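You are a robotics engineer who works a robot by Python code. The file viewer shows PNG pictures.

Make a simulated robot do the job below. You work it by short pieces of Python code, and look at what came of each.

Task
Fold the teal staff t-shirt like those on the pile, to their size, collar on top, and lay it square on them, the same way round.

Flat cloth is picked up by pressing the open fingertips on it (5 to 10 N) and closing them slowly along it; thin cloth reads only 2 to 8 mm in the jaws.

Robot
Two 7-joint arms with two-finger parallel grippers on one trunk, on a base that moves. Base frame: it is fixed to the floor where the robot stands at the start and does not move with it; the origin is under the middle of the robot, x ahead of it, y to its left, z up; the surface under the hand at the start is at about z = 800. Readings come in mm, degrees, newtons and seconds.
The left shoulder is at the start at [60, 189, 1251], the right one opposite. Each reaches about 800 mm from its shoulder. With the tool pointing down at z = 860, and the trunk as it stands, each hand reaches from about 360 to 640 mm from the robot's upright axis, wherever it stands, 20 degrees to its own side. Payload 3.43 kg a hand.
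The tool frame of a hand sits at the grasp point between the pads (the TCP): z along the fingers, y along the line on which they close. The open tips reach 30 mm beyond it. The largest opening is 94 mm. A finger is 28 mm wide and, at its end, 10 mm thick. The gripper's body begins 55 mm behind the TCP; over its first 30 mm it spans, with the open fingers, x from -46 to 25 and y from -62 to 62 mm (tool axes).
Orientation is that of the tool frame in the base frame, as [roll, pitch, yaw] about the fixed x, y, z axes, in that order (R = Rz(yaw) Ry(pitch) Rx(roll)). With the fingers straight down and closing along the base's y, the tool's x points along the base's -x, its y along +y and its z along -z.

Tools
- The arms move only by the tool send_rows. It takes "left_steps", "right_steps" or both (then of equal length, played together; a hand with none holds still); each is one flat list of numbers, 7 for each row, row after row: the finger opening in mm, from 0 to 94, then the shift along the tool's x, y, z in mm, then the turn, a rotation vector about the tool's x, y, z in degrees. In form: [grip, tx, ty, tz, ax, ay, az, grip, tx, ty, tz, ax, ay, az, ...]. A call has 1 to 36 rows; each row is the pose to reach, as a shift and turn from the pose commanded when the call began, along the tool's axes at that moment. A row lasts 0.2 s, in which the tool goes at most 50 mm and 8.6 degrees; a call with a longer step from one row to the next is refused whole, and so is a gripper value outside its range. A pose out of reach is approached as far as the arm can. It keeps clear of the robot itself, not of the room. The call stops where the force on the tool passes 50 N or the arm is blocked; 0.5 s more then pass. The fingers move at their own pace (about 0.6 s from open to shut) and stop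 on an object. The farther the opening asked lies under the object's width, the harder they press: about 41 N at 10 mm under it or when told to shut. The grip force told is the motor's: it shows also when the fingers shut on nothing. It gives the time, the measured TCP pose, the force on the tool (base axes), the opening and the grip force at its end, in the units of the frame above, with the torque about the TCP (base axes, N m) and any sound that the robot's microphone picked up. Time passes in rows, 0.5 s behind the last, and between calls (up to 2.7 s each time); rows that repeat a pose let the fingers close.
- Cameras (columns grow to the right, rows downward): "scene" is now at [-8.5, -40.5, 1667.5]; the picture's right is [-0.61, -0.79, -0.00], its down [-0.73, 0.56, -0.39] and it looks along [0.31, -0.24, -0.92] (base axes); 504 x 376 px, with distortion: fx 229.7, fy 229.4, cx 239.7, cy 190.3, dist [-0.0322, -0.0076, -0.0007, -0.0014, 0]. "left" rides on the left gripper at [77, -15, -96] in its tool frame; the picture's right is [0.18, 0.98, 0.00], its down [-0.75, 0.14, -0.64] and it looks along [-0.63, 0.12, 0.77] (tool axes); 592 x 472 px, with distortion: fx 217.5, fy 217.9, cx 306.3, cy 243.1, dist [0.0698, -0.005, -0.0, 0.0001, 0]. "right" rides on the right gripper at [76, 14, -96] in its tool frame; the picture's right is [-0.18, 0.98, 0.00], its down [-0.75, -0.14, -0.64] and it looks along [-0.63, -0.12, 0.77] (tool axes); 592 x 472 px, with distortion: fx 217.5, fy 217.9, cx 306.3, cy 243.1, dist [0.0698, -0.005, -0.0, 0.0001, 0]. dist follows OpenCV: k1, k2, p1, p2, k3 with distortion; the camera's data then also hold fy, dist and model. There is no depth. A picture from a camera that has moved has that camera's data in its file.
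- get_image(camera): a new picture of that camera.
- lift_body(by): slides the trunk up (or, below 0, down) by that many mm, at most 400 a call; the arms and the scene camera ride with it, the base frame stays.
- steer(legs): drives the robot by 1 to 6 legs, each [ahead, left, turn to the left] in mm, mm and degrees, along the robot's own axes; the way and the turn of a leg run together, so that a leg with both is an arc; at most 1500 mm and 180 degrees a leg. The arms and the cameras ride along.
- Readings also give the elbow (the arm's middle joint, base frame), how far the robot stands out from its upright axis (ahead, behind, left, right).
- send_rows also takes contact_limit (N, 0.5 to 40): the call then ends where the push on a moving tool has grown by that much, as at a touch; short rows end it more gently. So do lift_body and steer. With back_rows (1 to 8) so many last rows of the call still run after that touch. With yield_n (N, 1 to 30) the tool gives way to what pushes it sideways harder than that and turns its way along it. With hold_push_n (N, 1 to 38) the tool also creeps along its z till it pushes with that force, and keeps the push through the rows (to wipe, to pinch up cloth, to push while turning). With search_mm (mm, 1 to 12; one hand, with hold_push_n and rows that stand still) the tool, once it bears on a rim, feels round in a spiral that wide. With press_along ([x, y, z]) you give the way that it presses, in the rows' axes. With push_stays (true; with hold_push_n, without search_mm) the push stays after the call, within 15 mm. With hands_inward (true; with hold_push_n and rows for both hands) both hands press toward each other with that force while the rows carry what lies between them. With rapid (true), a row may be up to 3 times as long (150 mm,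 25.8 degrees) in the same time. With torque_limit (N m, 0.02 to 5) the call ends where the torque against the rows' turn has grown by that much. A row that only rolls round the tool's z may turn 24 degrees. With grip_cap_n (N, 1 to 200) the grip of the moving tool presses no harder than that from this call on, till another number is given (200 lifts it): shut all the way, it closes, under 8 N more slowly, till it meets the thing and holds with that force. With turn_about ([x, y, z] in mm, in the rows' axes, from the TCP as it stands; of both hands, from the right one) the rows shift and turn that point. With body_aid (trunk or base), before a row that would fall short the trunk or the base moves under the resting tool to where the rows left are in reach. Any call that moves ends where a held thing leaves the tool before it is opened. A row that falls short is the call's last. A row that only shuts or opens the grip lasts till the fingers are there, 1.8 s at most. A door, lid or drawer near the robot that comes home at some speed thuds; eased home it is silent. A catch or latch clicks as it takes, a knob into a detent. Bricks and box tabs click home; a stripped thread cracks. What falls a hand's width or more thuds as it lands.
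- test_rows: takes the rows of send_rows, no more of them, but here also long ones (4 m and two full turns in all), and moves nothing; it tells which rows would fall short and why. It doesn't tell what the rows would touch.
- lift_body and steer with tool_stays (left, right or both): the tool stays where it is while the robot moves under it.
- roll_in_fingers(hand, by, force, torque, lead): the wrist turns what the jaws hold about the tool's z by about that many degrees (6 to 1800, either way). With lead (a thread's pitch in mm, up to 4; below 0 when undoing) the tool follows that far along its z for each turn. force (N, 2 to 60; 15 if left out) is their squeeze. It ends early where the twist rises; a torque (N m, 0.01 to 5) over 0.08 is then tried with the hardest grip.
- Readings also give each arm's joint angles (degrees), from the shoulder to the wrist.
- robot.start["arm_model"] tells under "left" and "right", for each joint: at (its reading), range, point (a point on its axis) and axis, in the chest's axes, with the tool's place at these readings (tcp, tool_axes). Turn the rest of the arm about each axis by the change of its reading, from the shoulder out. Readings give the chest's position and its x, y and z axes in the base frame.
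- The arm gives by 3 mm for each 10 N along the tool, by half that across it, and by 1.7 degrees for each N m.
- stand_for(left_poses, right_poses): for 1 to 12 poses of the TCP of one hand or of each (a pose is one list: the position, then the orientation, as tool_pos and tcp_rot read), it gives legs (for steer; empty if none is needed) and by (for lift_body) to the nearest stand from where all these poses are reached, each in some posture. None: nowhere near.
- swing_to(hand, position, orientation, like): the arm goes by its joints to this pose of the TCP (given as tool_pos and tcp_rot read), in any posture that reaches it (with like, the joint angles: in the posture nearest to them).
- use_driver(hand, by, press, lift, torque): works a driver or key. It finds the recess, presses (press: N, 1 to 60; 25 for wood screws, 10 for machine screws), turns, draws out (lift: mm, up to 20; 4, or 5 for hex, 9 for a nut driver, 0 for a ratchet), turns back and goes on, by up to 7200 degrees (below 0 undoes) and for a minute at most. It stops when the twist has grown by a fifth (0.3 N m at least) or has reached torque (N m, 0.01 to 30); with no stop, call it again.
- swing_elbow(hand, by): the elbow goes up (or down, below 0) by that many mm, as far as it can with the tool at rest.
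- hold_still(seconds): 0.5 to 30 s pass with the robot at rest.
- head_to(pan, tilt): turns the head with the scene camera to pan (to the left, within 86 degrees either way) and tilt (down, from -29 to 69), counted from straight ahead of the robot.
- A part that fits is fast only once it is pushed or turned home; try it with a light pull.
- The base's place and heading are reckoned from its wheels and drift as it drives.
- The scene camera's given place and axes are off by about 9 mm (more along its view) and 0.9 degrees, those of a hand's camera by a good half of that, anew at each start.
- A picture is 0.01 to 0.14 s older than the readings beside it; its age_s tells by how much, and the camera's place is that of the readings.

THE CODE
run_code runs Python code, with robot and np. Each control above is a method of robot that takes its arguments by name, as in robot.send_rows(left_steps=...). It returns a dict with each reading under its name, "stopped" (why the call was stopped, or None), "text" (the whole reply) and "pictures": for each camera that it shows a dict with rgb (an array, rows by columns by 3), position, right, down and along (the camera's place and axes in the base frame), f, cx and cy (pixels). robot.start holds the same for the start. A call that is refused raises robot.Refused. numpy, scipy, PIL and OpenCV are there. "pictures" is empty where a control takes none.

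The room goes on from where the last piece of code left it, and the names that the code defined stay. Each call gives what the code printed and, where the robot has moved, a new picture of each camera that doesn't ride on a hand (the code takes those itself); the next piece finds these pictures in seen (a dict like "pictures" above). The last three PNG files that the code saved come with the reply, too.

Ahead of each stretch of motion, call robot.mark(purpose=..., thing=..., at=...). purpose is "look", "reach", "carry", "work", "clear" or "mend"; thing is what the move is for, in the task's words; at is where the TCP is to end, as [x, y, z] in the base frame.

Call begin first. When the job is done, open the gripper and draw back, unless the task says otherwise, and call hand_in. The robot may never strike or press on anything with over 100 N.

Request:
begin()

```text
The code runs in /workdir/runs/start0.
time_s: 0.0
left_tool_pos: [284.3, -44.6, 1118.6]
left_tcp_rot: [180.0, -0.1, -179.6]
left_force: [0.0, 0.0, 0.0]
left_wrist_torque: [0.0, 0.0, 0.0]
left_grip_width: 94.0
left_grasp_force: 0.1
left_joint angles: [-46.0, 15.9, 10.2, 120.5, 0.1, 33.4, 46.4]
left_elbow: [159.9, 85.1, 1531.0]
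right_tool_pos: [276.8, -386.6, 1091.0]
right_tcp_rot: [179.6, -0.4, -179.9]
right_force: [0.0, 0.0, 0.0]
right_wrist_torque: [0.0, 0.0, 0.0]
right_grip_width: 94.0
right_grasp_force: 0.1
right_joint angles: [42.3, 9.5, 22.9, 120.7, -0.1, 27.3, -42.3]
right_elbow: [164.0, -284.1, 1523.0]
trunk travel left (down, up): [-823.0, 167.0]
robot x, y, heading: [2.1, 1.0, -0.2]
stands out: [340.0, 230.0, 280.0, 450.0]
chest position: [1.0, -1.4, 1250.4]
chest axes: [[1.0, 0.0, -0.0007], [0.0, 1.0, 0.0012], [0.0007, -0.0012, 1.0]]
head pan, tilt: [-37.5, 66.9]
at 0 s; pictures: scene
```

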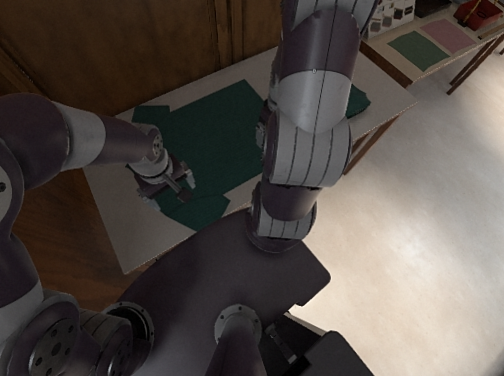

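```python
from PIL import Image
import cv2, json
print(robot.start.keys())
def save(p,name,s=2):
    im=Image.fromarray(p['rgb']); im=im.resize((im.width*s,im.height*s),Image.LANCZOS); im.save(name)
P0={}
for c in ['scene','left','right']:
    r=robot.get_image(camera=c)
    p=r['pictures'][c]; P0[c]=p
    print(c,{k:v for k,v in p.items() if k!='rgb'})
    save(p,c+'0.png')
print(robot.start['arm_model'])
```

```text
dict_keys(['stopped', 'text', 'time_s', 'left_tool_pos', 'left_tcp_rot', 'left_force', 'left_wrist_torque', 'left_grip_width', 'left_grasp_force', 'left_joint angles', 'left_elbow', 'right_tool_pos', 'right_tcp_rot', 'right_force', 'right_wrist_torque', 'right_grip_width', 'right_grasp_force', 'right_joint angles', 'right_elbow', 'trunk travel left (down, up)', 'robot x, y, heading', 'stands out', 'chest position', 'chest axes', 'head pan, tilt', 'pictures', 'arm_model'])
scene {'position': array([  -8.5,  -40.5, 1667.5]), 'right': array([-6.087e-01, -7.934e-01, -5.000e-04]), 'down': array([-0.7298,  0.5602, -0.3918]), 'along': array([ 0.3111, -0.2381, -0.9201]), 'f': 229.7, 'cx': 239.7, 'cy': 190.3, 'fy': 229.4, 'dist': array([-0.0322, -0.0076, -0.0007, -0.0014,  0.    ]), 'model': 'radial', 'age_s': 0.028}
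left {'position': array([ 208.4,  -59.9, 1216.7]), 'right': array([-1.924e-01,  9.813e-01, -3.000e-04]), 'down': array([0.7522, 0.1477, 0.6422]), 'along': array([ 0.6302,  0.1233, -0.7666]), 'f': 217.5, 'cx': 306.3, 'cy': 243.1, 'fy': 217.9, 'dist': array([ 0.0698, -0.005 , -0.    ,  0.0001,  0.    ]), 'model': 'radial', 'age_s': 0.051}
right {'position': array([ 201.9, -373.4, 1187.6]), 'right': array([0.1812, 0.9834, 0.0054]), 'down': array([ 0.7582, -0.1432,  0.636 ]), 'along': array([ 0.6262, -0.1111, -0.7716]), 'f': 217.5, 'cx': 306.3, 'cy': 243.1, 'fy': 217.9, 'dist': array([ 0.0698, -0.005 , -0.    ,  0.0001,  0.    ]), 'model': 'radial', 'age_s': 0.037}
{'left': {'at': [-46.03, 15.86, 10.19, 120.52, 0.08, 33.41, 46.36], 'range': [[-129.0, 129.0], [-18.0, 155.0], [-26.0, 95.0], [2.0, 147.0], [-164.0, 164.0], [-115.0, 55.0], [-172.0, 172.0]], 'point': [[59.2, 190.2, -99.8], [59.1, 190.3, 0.2], [89.1, 159.3, 153.0], [159.0, 86.8, 280.5], [212.3, 31.6, 227.5], [282.7, -41.5, 74.2], [282.8, -41.6, 4.2]], 'axis': [[-0.0007, 0.0012, 1.0], [0.7197, 0.6943, -0.0003], [0.7197, 0.6943, -0.0003], [0.7197, 0.6943, -0.0003], [-0.3831, 0.3975, 0.8338], [0.7188, 0.6952, -0.0011], [-0.0004, 0.002, 1.0]], 'slides': [False, False, False, False, False, False, False], 'tcp': [282.8, -41.9, -130.8], 'tool_axes': [[-1.0, -0.007, -0.0004], [-0.007, 1.0, -0.002], [0.0004, -0.002, -1.0]]}, 'right': {'at': [42.26, 9.54, 22.93, 120.71, -0.06, 27.35, -42.3], 'range': [[-129.0, 129.0], [-18.0, 155.0], [-26.0, 95.0], [2.0, 147.0], [-164.0, 164.0], [-115.0, 55.0], [-172.0, 172.0]], 'point': [[59.2, -187.5, -99.3], [59.1, -187.3, 0.7], [78.4, -204.9, 157.3], [163.1, -281.7, 272.7], [215.0, -328.9, 211.2], [276.5, -384.9, 47.2], [276.0, -384.5, -22.8]], 'axis': [[0.0007, -0.0012, -1.0], [0.6725,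 0.7401, -0.0004], [0.6725, 0.7401, -0.0004], [0.6725, 0.7401, -0.0004], [0.3346, -0.3045, -0.8918], [0.6718, 0.7407, -0.0008], [-0.0064, 0.0047, -1.0]], 'slides': [False, False, False, False, False, False, False], 'tcp': [275.2, -383.9, -157.8], 'tool_axes': [[-1.0, -0.0017, 0.0064], [-0.0016, 1.0, 0.0047], [-0.0064, 0.0047, -1.0]]}}
at 0 s; pictures: scene0.png, left0.png, right0.png
```

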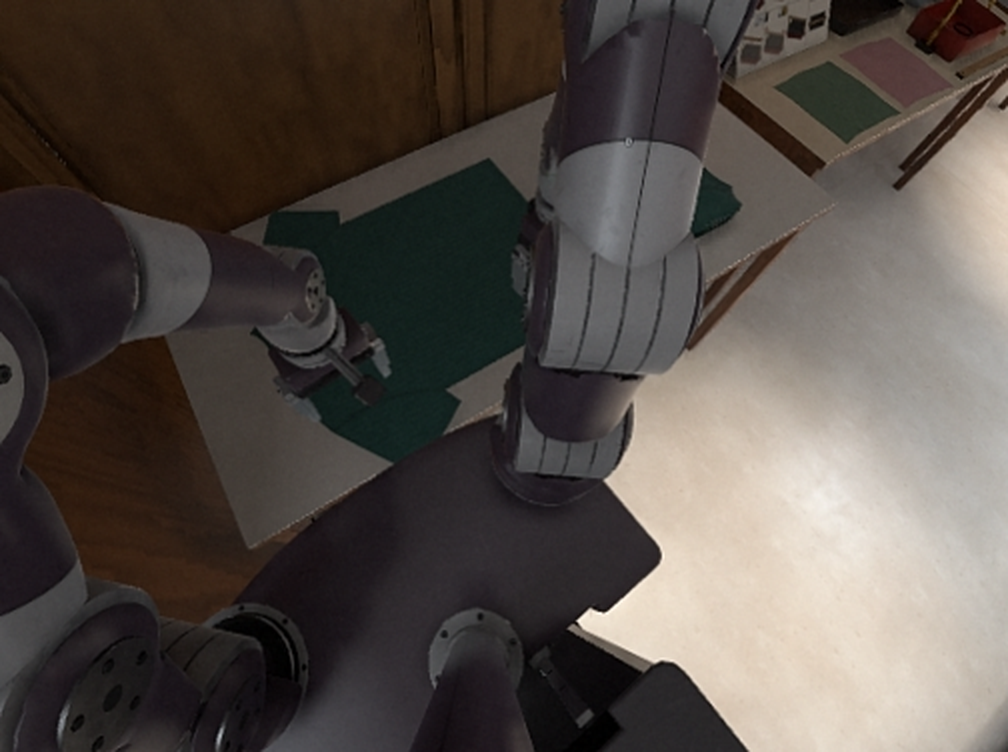

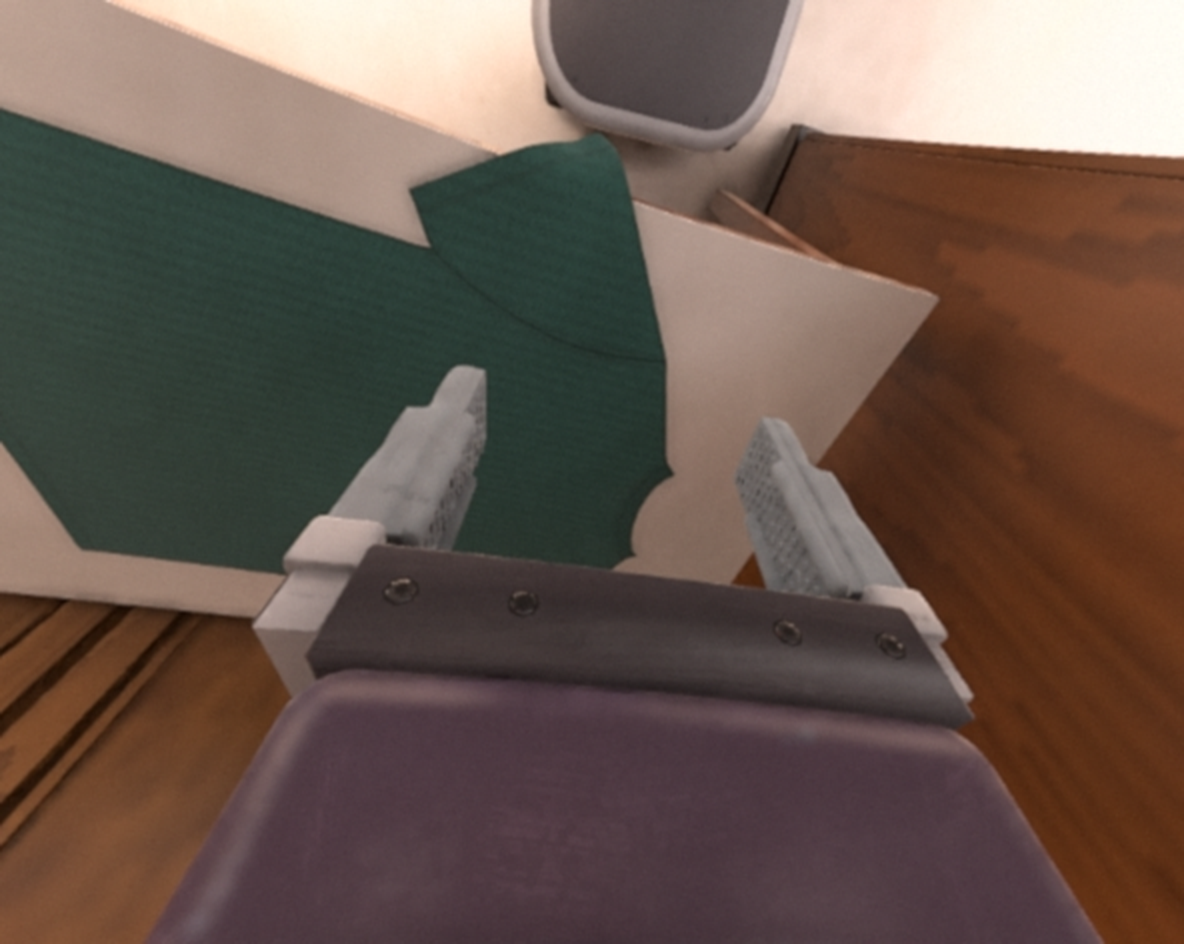

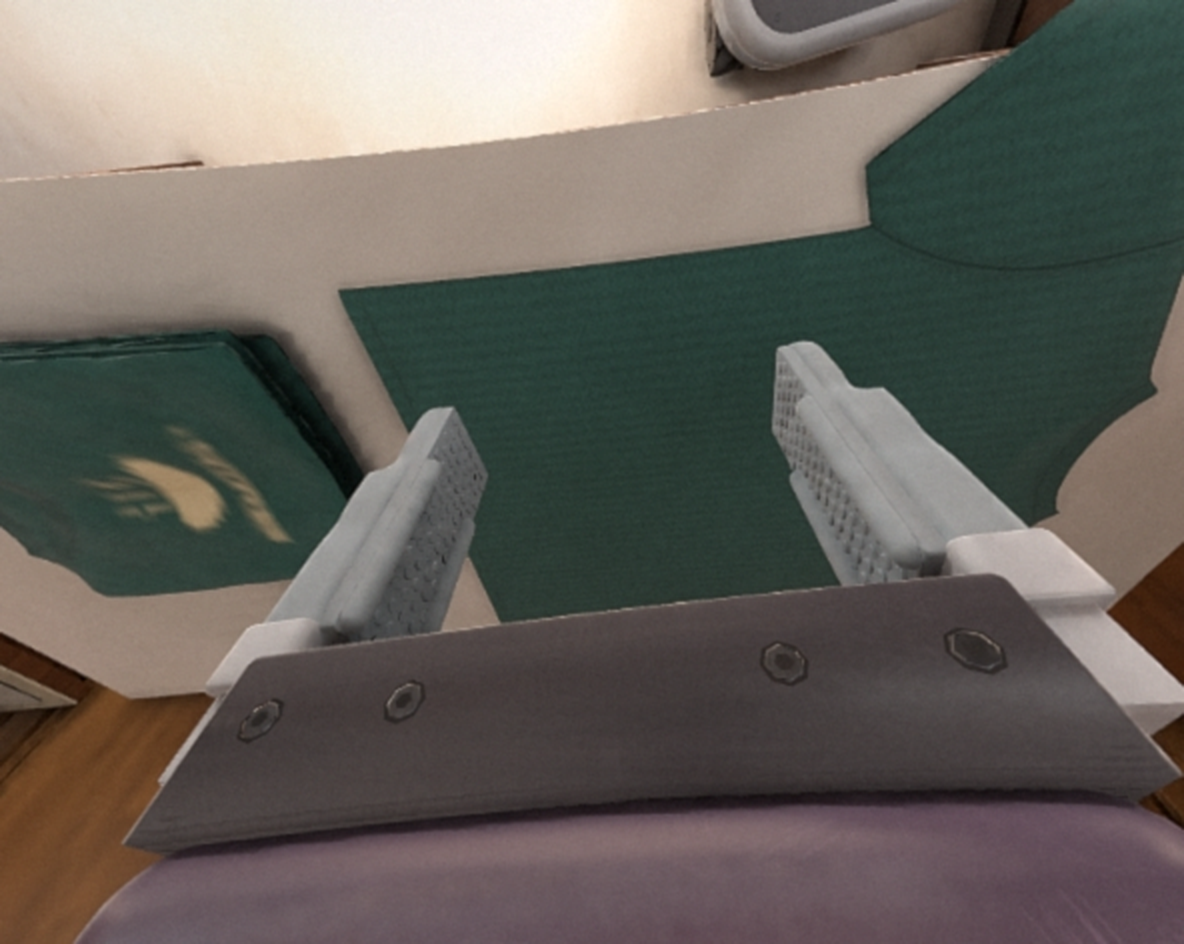

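```python
def proj(p,X):
    X=np.asarray(X,float); d=X-p['position']
    x=d@p['right']; y=d@p['down']; z=d@p['along']
    zz=np.where(z>1e-3,z,1e-3)
    a=x/zz;b=y/zz; k1,k2,p1,p2,k3=p['dist']; r2=a*a+b*b
    f=1+k1*r2+k2*r2**2+k3*r2**3
    ad=a*f+2*p1*a*b+p2*(r2+2*a*a); bd=b*f+p1*(r2+2*b*b)+2*p2*a*b
    u=p['f']*ad+p['cx']; v=p['fy']*bd+p['cy']
    bad=(z<=1e-3)|(r2>3.8)
    return np.where(bad,-1e4,u),np.where(bad,-1e4,v)
def ray(p,u,v):
    K=np.array([[p['f'],0,p['cx']],[0,p['fy'],p['cy']],[0,0,1]])
    a,b=cv2.undistortPointsIter(np.array([[[u,v]]],float),K,np.array(p['dist'],float),None,None,(3,100,1e-9))[0,0]
    return a*p['right']+b*p['down']+p['along']
def hit(p,u,v,z=800):
    d=ray(p,u,v); t=(z-p['position'][2])/d[2]; return p['position']+t*d
def ortho(p,z=800,xr=(100,900),yr=(-1000,400),s=1.0,grid=True,gain=1.0):
    # image: up=+x, left=+y
    xs=np.arange(xr[1],xr[0],-1/s); ys=np.arange(yr[1],yr[0],-1/s)
    X,Y=np.meshgrid(xs,ys,indexing='ij')
    u,v=proj(p,np.stack([X,Y,np.full_like(X,z)],-1))
    im=cv2.remap(p['rgb'],u.astype(np.float32),v.astype(np.float32),cv2.INTER_CUBIC)
    im=np.clip(im.astype(float)*gain,0,255).astype(np.uint8)
    if grid:
        ov=im.copy()
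        for x in range(int(np.ceil(xr[0]/100)*100),int(xr[1]),100):
            r=int((xr[1]-x)*s); cv2.line(ov,(0,r),(im.shape[1],r),(255,255,0),1)
        for y in range(int(np.ceil(yr[0]/100)*100),int(yr[1]),100):
            c=int((yr[1]-y)*s); cv2.line(ov,(c,0),(c,im.shape[0]),(255,255,0),1)
        im=cv2.addWeighted(im,0.7,ov,0.3,0)
        for x in range(int(np.ceil(xr[0]/100)*100),int(xr[1]),100):
            r=int((xr[1]-x)*s); cv2.putText(im,str(x),(2,r-2),0,0.45,(255,255,0),1)
        for y in range(int(np.ceil(yr[0]/100)*100),int(yr[1]),100):
            c=int((yr[1]-y)*s); cv2.putText(im,str(y),(c+2,12),0,0.45,(255,255,0),1)
    return im
for c in P0:
    Image.fromarray(ortho(P0[c],gain=1.8 if c=='scene' else 1.2,xr=(0,900),yr=(-1100,400))).save('o_'+c+'.png')
```

```text
at 0 s; pictures: o_scene.png, o_left.png, o_right.png
```

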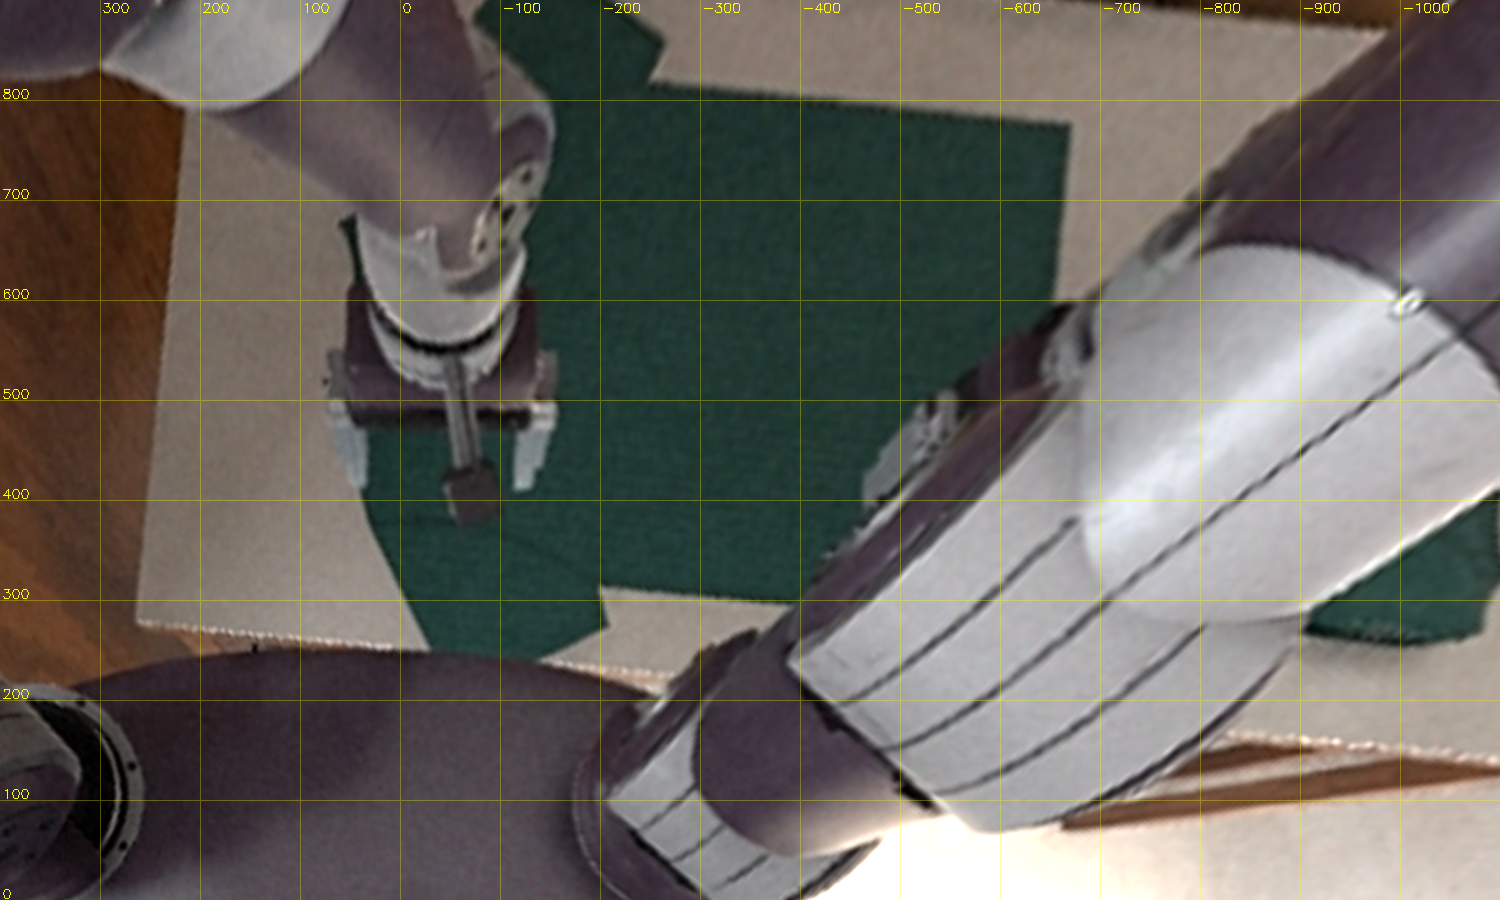

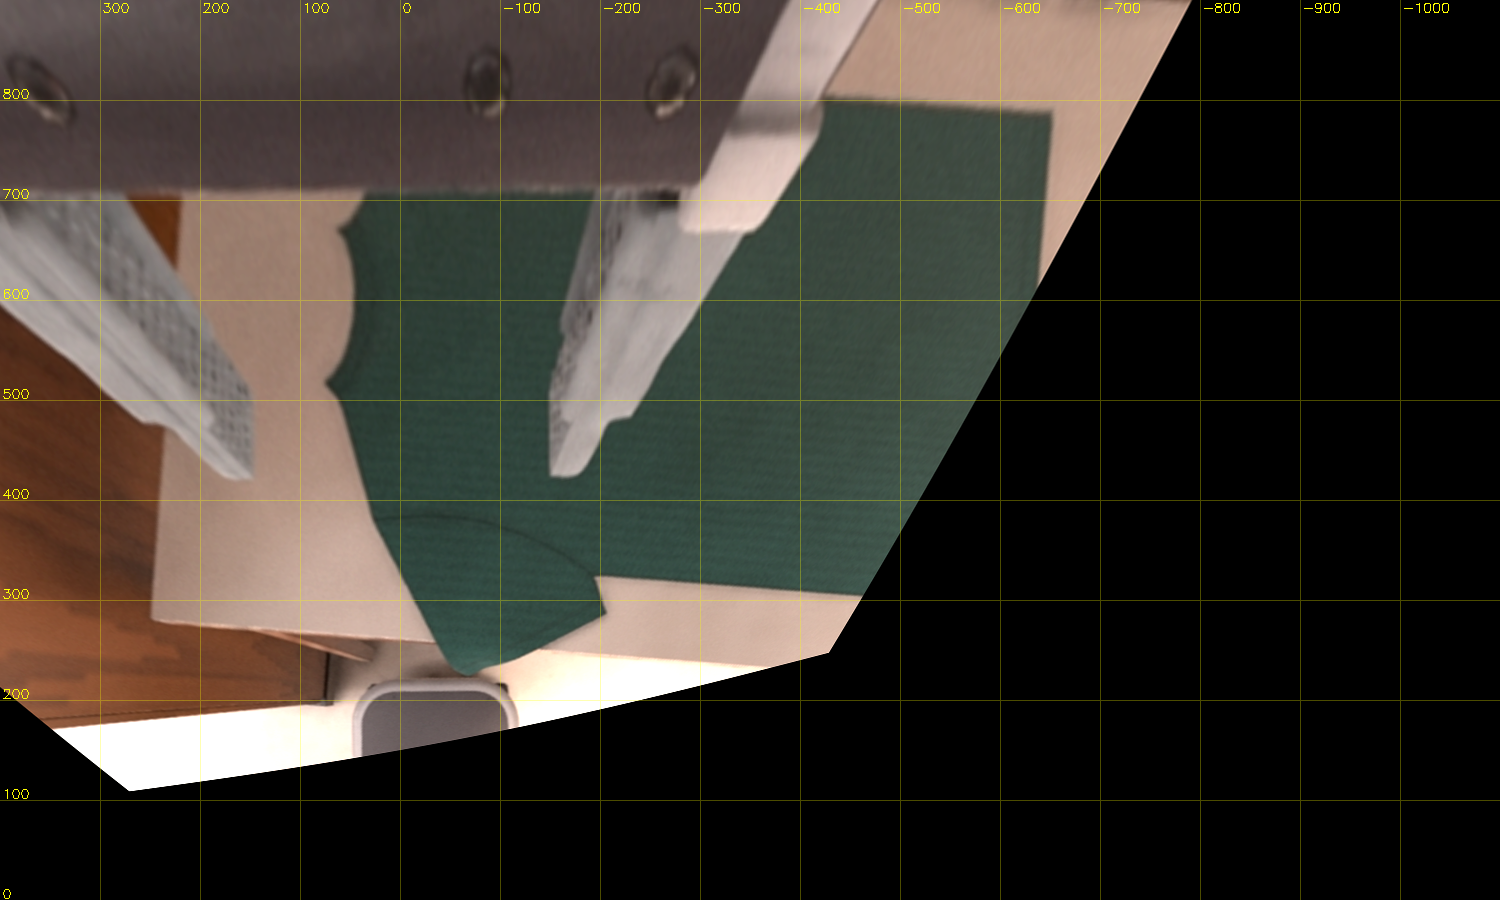

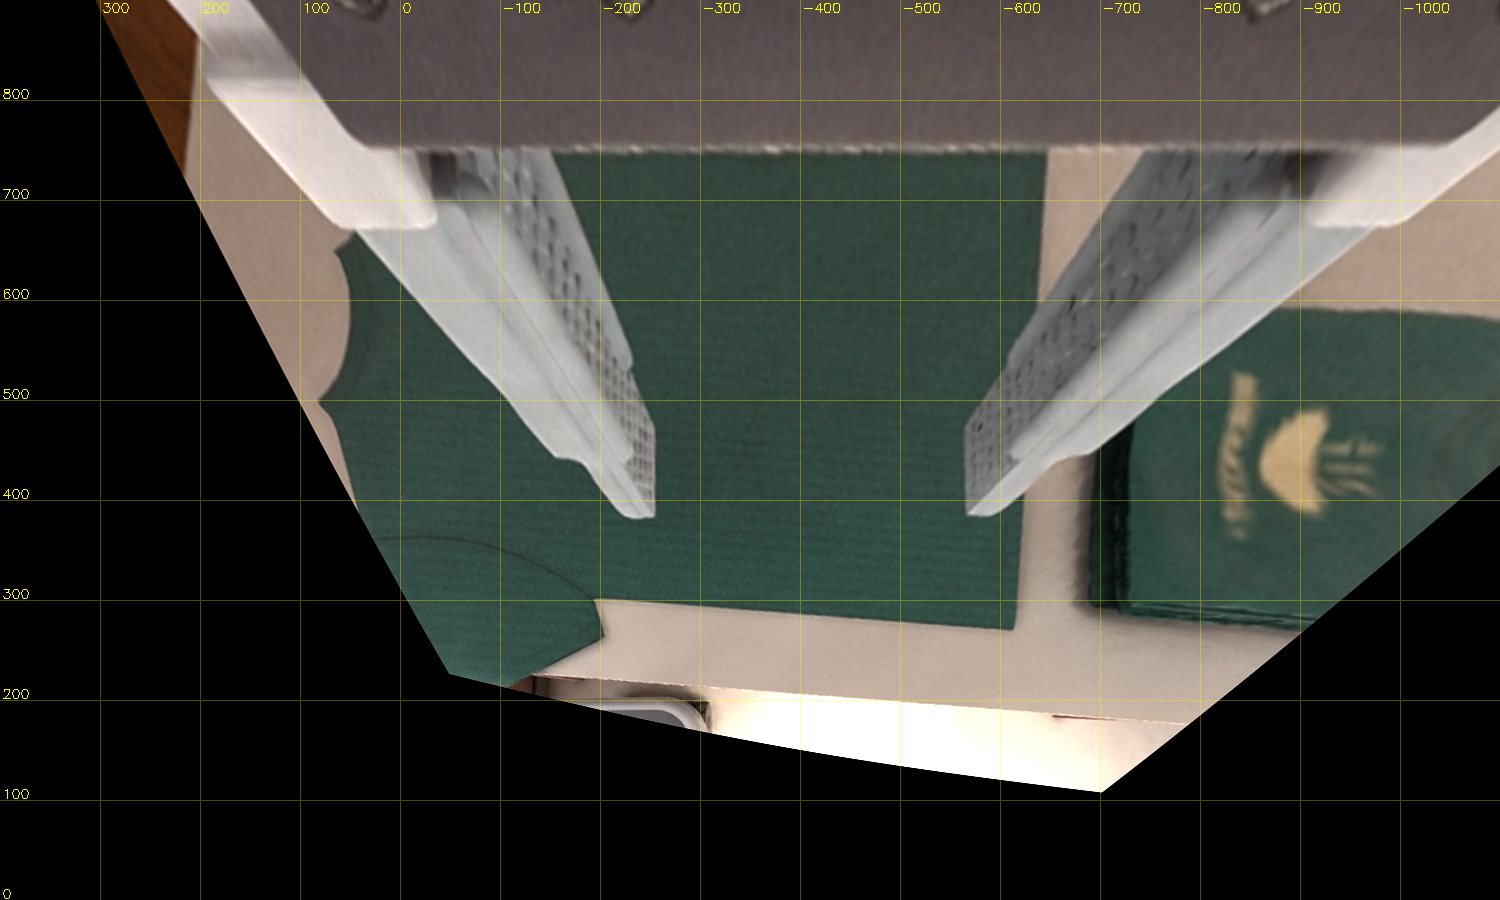

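```python
from scipy.spatial.transform import Rotation as Rot
from scipy.optimize import least_squares
AM=robot.start['arm_model']
def fk(h,q):
    m=AM[h]; R=np.eye(3); t=np.zeros(3); pts=[]
    for i in range(7):
        a=np.array(m['axis'][i]); a=a/np.linalg.norm(a); p=np.array(m['point'][i])
        pts.append(R@p+t)
        Ri=Rot.from_rotvec(a*np.radians(q[i]-m['at'][i])).as_matrix()
        t=R@(p-Ri@p)+t; R=R@Ri
    return R@np.array(m['tcp'])+t, R@np.array(m['tool_axes']).T, pts
R0=np.diag([-1.,1,-1])
def Rtool(yaw=0,tilt=0,roll=0):
    # tilt>0: fingers point ahead (along heading yaw); roll>0: fingers point to the left
    return Rot.from_euler('z',yaw,degrees=True).as_matrix()@Rot.from_euler('y',-tilt,degrees=True).as_matrix()@Rot.from_euler('x',roll,degrees=True).as_matrix()@R0
def ik(h,pos,R,q0=None):
    m=AM[h]; lo,hi=np.array(m['range']).T
    q0=np.array(m['at']) if q0 is None else np.array(q0)
    def f(q):
        p,Rr,_=fk(h,q)
        return np.r_[p-pos,300*Rot.from_matrix(Rr@R.T).as_rotvec(),0.002*(q-q0)]
    s=least_squares(f,np.clip(q0,lo+2.1,hi-2.1),bounds=(lo+2,hi-2),max_nfev=60)
    return s.x,np.linalg.norm(s.fun[:6])
import time
t=time.time()
for cz in [1400,1325,1250,1175]:
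  for tilt in [-40,-25,0,15,30,45]:
    ok=[]
    for x in range(160,840,20):
        R=Rtool(0,tilt); tip=np.array([x,250,800-cz]); q,e=ik('left',tip-30*R[:,2],R,[0,40,20,90,0,30,0])
        if e<1.5: ok.append(x)
    print(cz,tilt,(ok[0],ok[-1]) if ok else None)
print(time.time()-t)
im=(255*(P0['scene']['rgb']/255.)**0.5).astype(np.uint8)
Image.fromarray(im).resize((1512,1128),Image.LANCZOS).save('s.png')
```

```text
1400 -40 (160, 260)
1400 -25 (160, 380)
1400 0 (160, 520)
1400 15 (160, 580)
1400 30 (160, 600)
1400 45 (160, 620)
1325 -40 (160, 300)
1325 -25 (160, 420)
1325 0 (160, 560)
1325 15 (160, 620)
1325 30 (160, 660)
1325 45 (160, 680)
1250 -40 (160, 320)
1250 -25 (160, 420)
1250 0 (160, 600)
1250 15 (160, 660)
1250 30 (160, 700)
1250 45 (160, 740)
1175 -40 (160, 300)
1175 -25 (160, 420)
1175 0 (160, 600)
1175 15 (160, 680)
1175 30 (160, 740)
1175 45 (160, 760)
34.7380907535553
at 0 s; pictures: s.png
```

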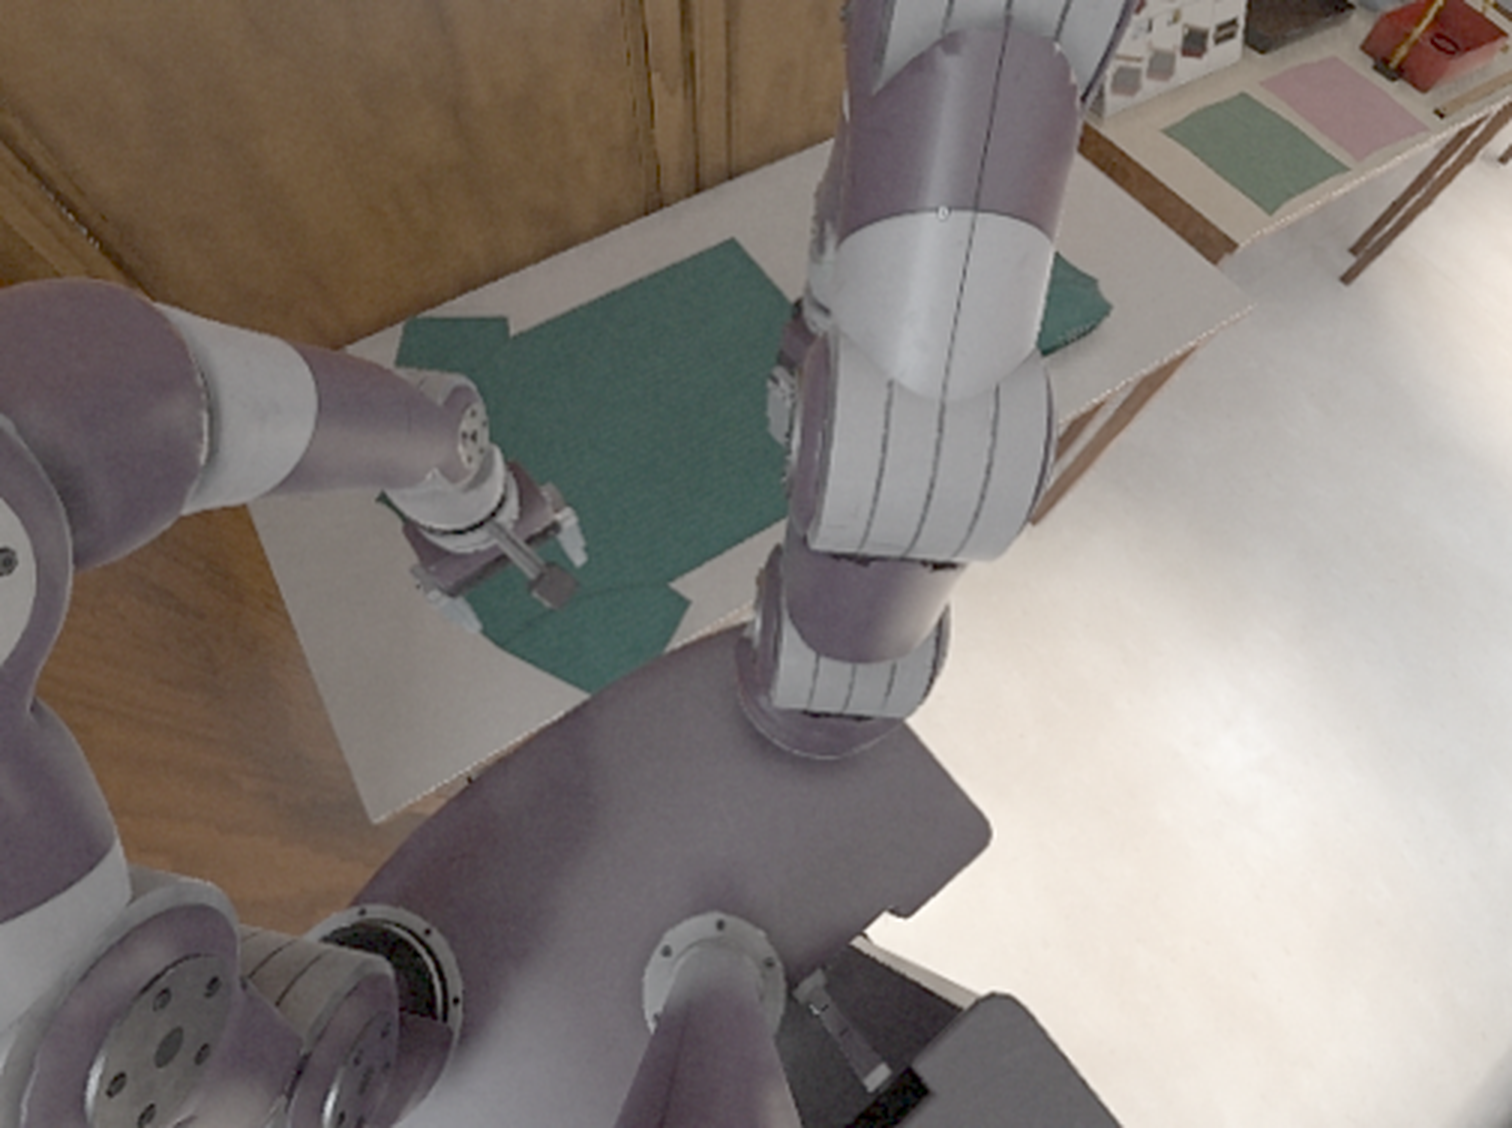

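```python
ST=dict(robot.start)
def Rof(rpy): return Rot.from_euler('xyz',rpy,degrees=True).as_matrix()
def cur(h): return np.array(ST[h+'_tool_pos'],float),Rof(ST[h+'_tcp_rot'])
def torow(p0,Rr0,p,R,g): return [float(g)]+list(map(float,Rr0.T@(p-p0)))+list(map(float,Rot.from_matrix(Rr0.T@R).as_rotvec(degrees=True)))
for x,y,tilt in [(300,250,0),(260,250,0),(220,250,0),(180,250,0),(220,200,0),(220,300,0),(260,200,15),(220,250,-20),(180,250,-20)]:
    R=Rtool(0,tilt); p=np.array([x,y,800.])-30*R[:,2]
    p0,Rr0=cur('left')
    rows=torow(p0,Rr0,np.array([350,y,950.]),R0,60)+torow(p0,Rr0,p+[0,0,60],R,60)+torow(p0,Rr0,p,R,60)
    r=robot.test_rows(left_steps=rows)
    print(x,y,tilt,r['text'])
print(r.keys())
```

```text
300 250 0 every row is in reach
260 250 0 every row is in reach
220 250 0 every row is in reach
180 250 0 left hand would fall short: row 3 (row 3: the arm would meet the robot's body; short by 54.0 mm and 0.0 degrees; another posture of the arm reaches the last pose; with body_aid the robot looks for a place from which the rows are in reach)
220 200 0 every row is in reach
220 300 0 every row is in reach
260 200 15 every row is in reach
220 250 -20 every row is in reach
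180 250 -20 every row is in reach
dict_keys(['stopped', 'text', 'every row is in reach', 'pictures'])
at 0 s; pictures: scene
```

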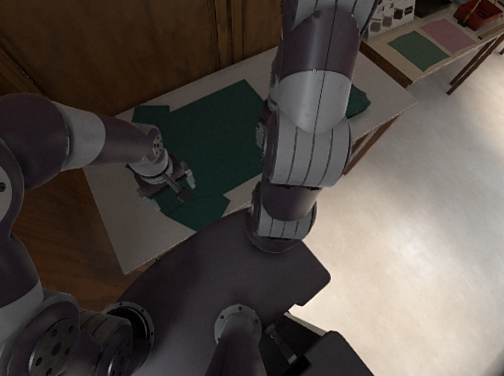

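```python
LOG=[]
def upd(r):
    for k,v in r.items():
        if k not in('pictures',): ST[k]=v
    return r
def shot(c,tag):
    r=robot.get_image(camera=c); p=r['pictures'][c]
    p['cam']=c; p['base']=list(ST['robot x, y, heading'])
    if c!='scene': p['tool']=cur(c); p['grip']=ST[c+'_grip_width']
    PIC[tag+'_'+c]=p; return p
PIC={}
for c in P0:
    p=P0[c]; p['cam']=c; p['base']=list(ST['robot x, y, heading'])
    if c!='scene': p['tool']=cur(c); p['grip']=94.
    PIC['0_'+c]=p
robot.mark(purpose='reach',thing='teal staff t-shirt',at=[285,-370,1118])
r=upd(robot.steer(legs=[[16,-325,-4.2]])); print(r['text'])
for c in ['scene','left','right']: shot(c,'1')
save(PIC['1_right'],'a.png'); save(PIC['1_left'],'b.png')
Image.fromarray(ortho(PIC['1_right'],z=800,xr=(100,800),yr=(-1300,-300),s=1.4,gain=1.3)).save('c.png')
```

```text
time_s: 2.1
left_tool_pos: [287.1, -394.3, 1118.1]
left_tcp_rot: [179.8, -0.1, 176.3]
left_force: [0.1, -0.1, 0.0]
left_wrist_torque: [0.0, 0.01, 0.0]
left_grip_width: 94.0
left_grasp_force: 0.1
left_joint angles: [-45.7, 15.6, 10.3, 120.9, 0.2, 33.2, 45.9]
left_elbow: [172.0, -252.9, 1531.0]
right_tool_pos: [254.5, -735.6, 1090.3]
right_tcp_rot: [179.4, -0.5, 176.0]
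right_force: [0.0, -0.1, -0.1]
right_wrist_torque: [-0.01, 0.0, 0.01]
right_grip_width: 94.0
right_grasp_force: 0.1
right_joint angles: [42.0, 9.3, 22.9, 121.0, -0.2, 27.4, -41.9]
right_elbow: [149.1, -621.2, 1522.9]
trunk travel left (down, up): [-823.0, 167.0]
robot x, y, heading: [8.1, -327.9, -4.0]
stands out: [340.0, 230.0, 280.0, 450.0]
chest position: [7.0, -334.0, 1250.4]
chest axes: [[0.9974, -0.0717, -0.0012], [0.0717, 0.9974, 0.0048], [0.0009, -0.0049, 1.0]]
head pan, tilt: [-37.5, 66.9]
at 2 s; pictures: scene, a.png, b.png, c.png
```

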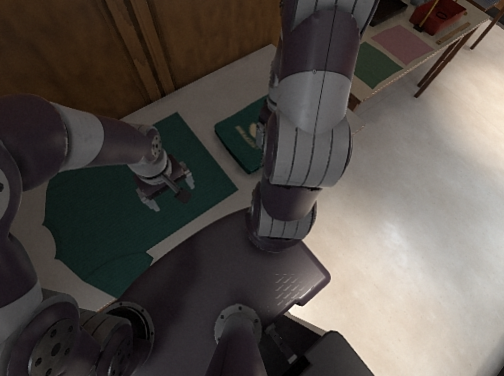

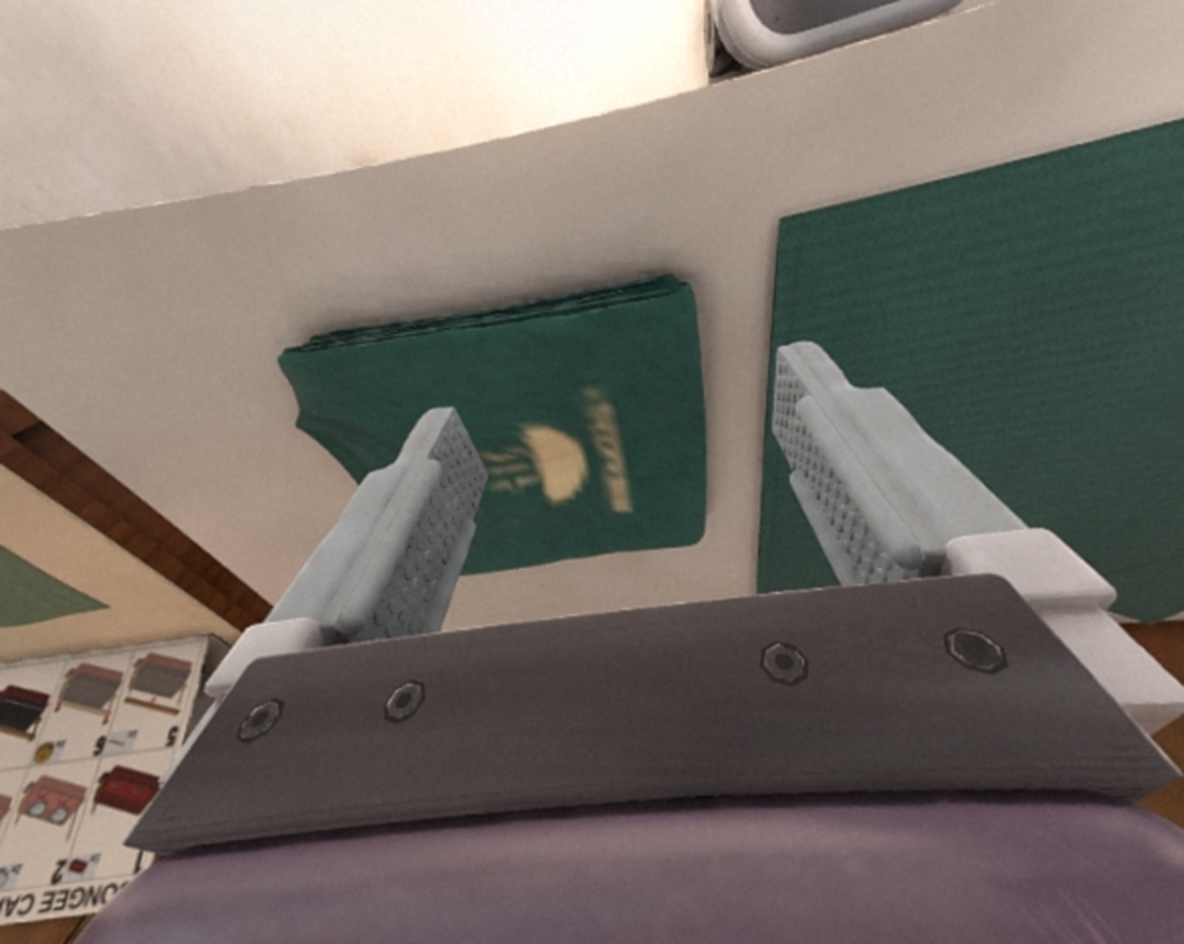

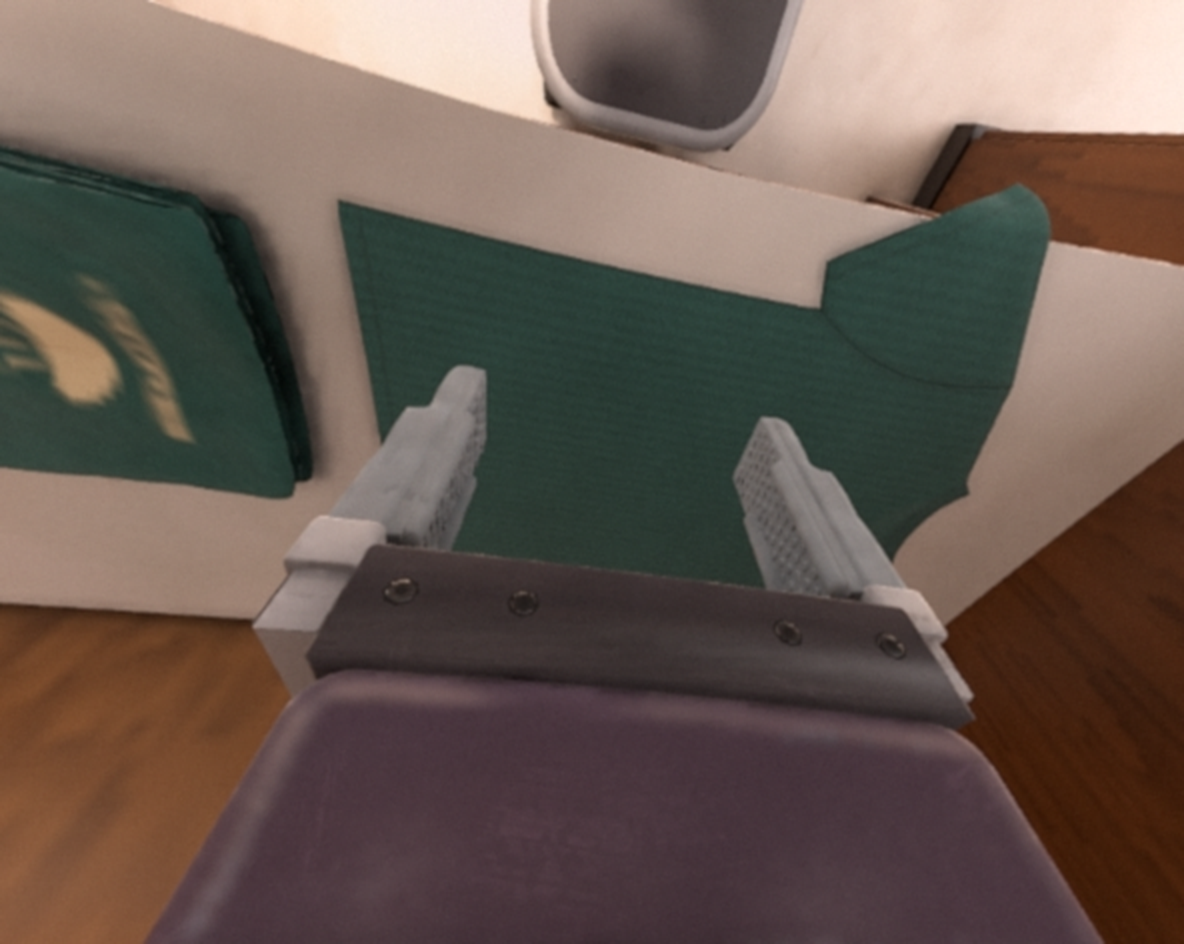

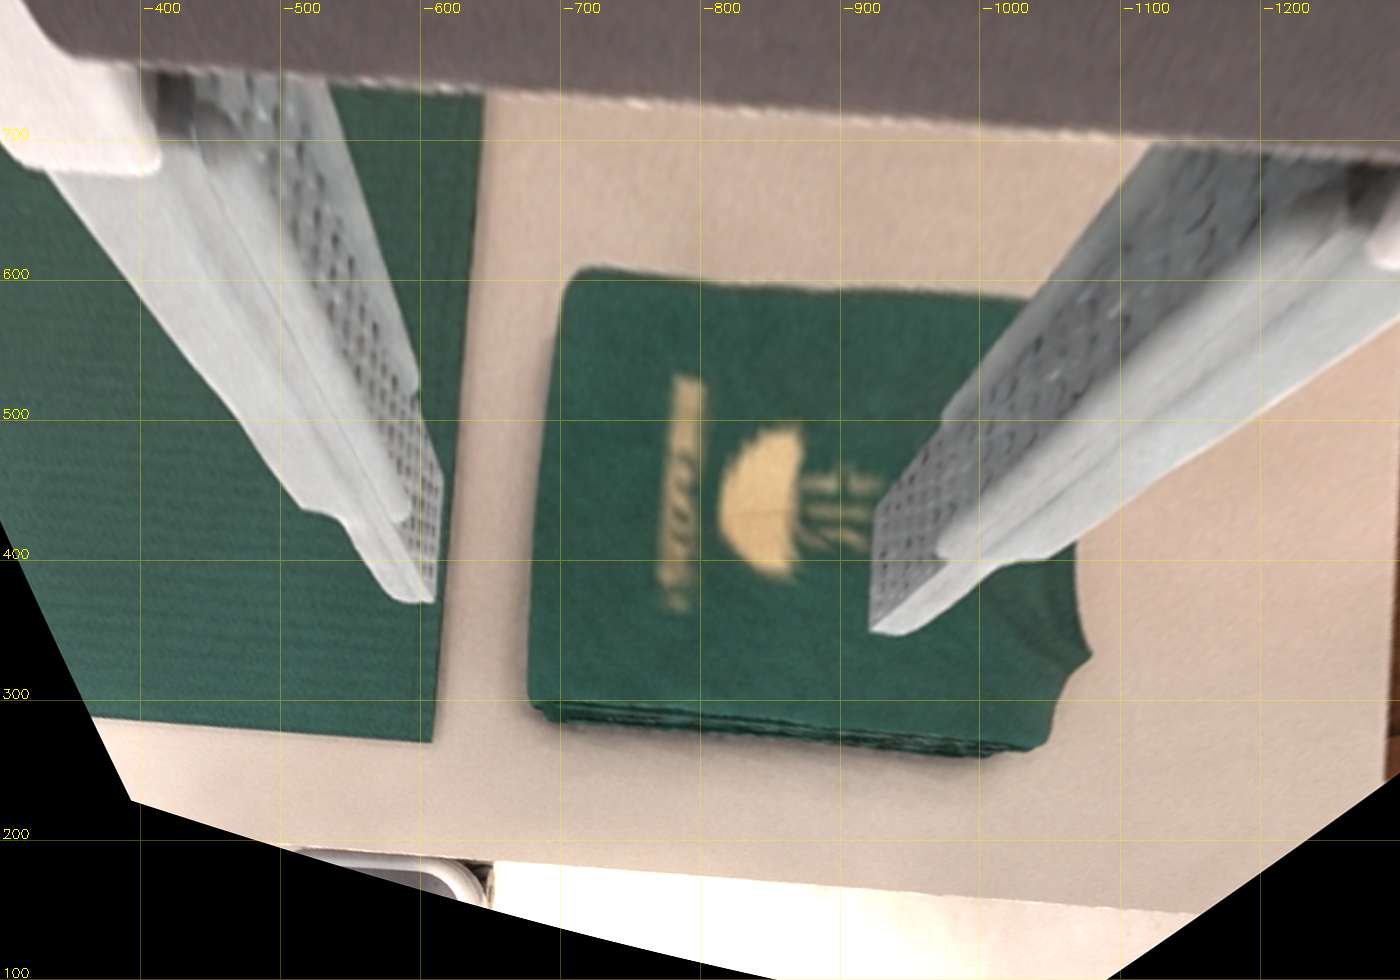

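```python
def crop(p,u0,v0,u1,v1,s=6,marks=(),gamma=1.0):
    im=(255*(p['rgb'][v0:v1,u0:u1]/255.)**gamma).astype(np.uint8)
    im=cv2.resize(im,None,fx=s,fy=s,interpolation=cv2.INTER_CUBIC)
    for u in range((u0//10+1)*10,u1,10):
        c=int((u-u0+.5)*s); cv2.line(im,(c,0),(c,6),(255,255,0),1)
        if u%20==0: cv2.putText(im,str(u),(c-12,18),0,0.4,(255,255,0),1)
    for v in range((v0//10+1)*10,v1,10):
        c=int((v-v0+.5)*s); cv2.line(im,(0,c),(6,c),(255,255,0),1)
        if v%20==0: cv2.putText(im,str(v),(8,c+4),0,0.4,(255,255,0),1)
    for (u,v) in marks:
        cv2.circle(im,(int((u-u0+.5)*s),int((v-v0+.5)*s)),3,(255,0,0),-1)
    return im
ims=[]
for h in ['left','right']:
    p=PIC['1_'+h]; tp,tR=p['tool']
    print(h,tR.T@(p['position']-tp),tR.T@p['right'],tR.T@p['down'],tR.T@p['along'])
    mk=[]
    for y in(-47,47,-57,57):
        for x in(-14,14):
            u,v=proj(p,tp+tR@np.array([x,y,30.])); mk.append((float(u),float(v)))
    print(np.round(mk,1))
    ims.append(crop(p,170,155,460,270,5,mk))
Image.fromarray(np.vstack(ims)).save('a.png')
Image.fromarray(ortho(PIC['1_scene'],gain=2,xr=(100,1000),yr=(-1100,400))).save('b.png')
Image.fromarray(ortho(PIC['1_left'],gain=1.2,xr=(100,1000),yr=(-1100,400))).save('c.png')
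```

```text
left [ 76.25275687 -14.79886363 -98.11931872] [1.85406960e-01 9.82688666e-01 3.53817079e-04] [-0.75281276  0.14228905 -0.64262212] [-0.6315091   0.11884584  0.76621849]
[[236.3 215.6]
 [235.2 176.9]
 [365.6 235.6]
 [381.  202.5]
 [221.1 213.2]
 [217.8 173.7]
 [378.4 237.5]
 [395.5 204.9]]
right [ 75.45334012  14.33391527 -96.00037676] [-1.83191775e-01  9.83127732e-01  4.96125924e-04] [-0.75331654 -0.13999785 -0.64269953] [-0.63172065 -0.11809943  0.76612178]
[[246.5 236.3]
 [230.8 202.8]
 [377.7 216.3]
 [379.1 177.2]
 [233.4 238.2]
 [216.1 205.2]
 [393.2 213.9]
 [396.8 173.9]]
at 2 s; pictures: a.png, b.png, c.png
```

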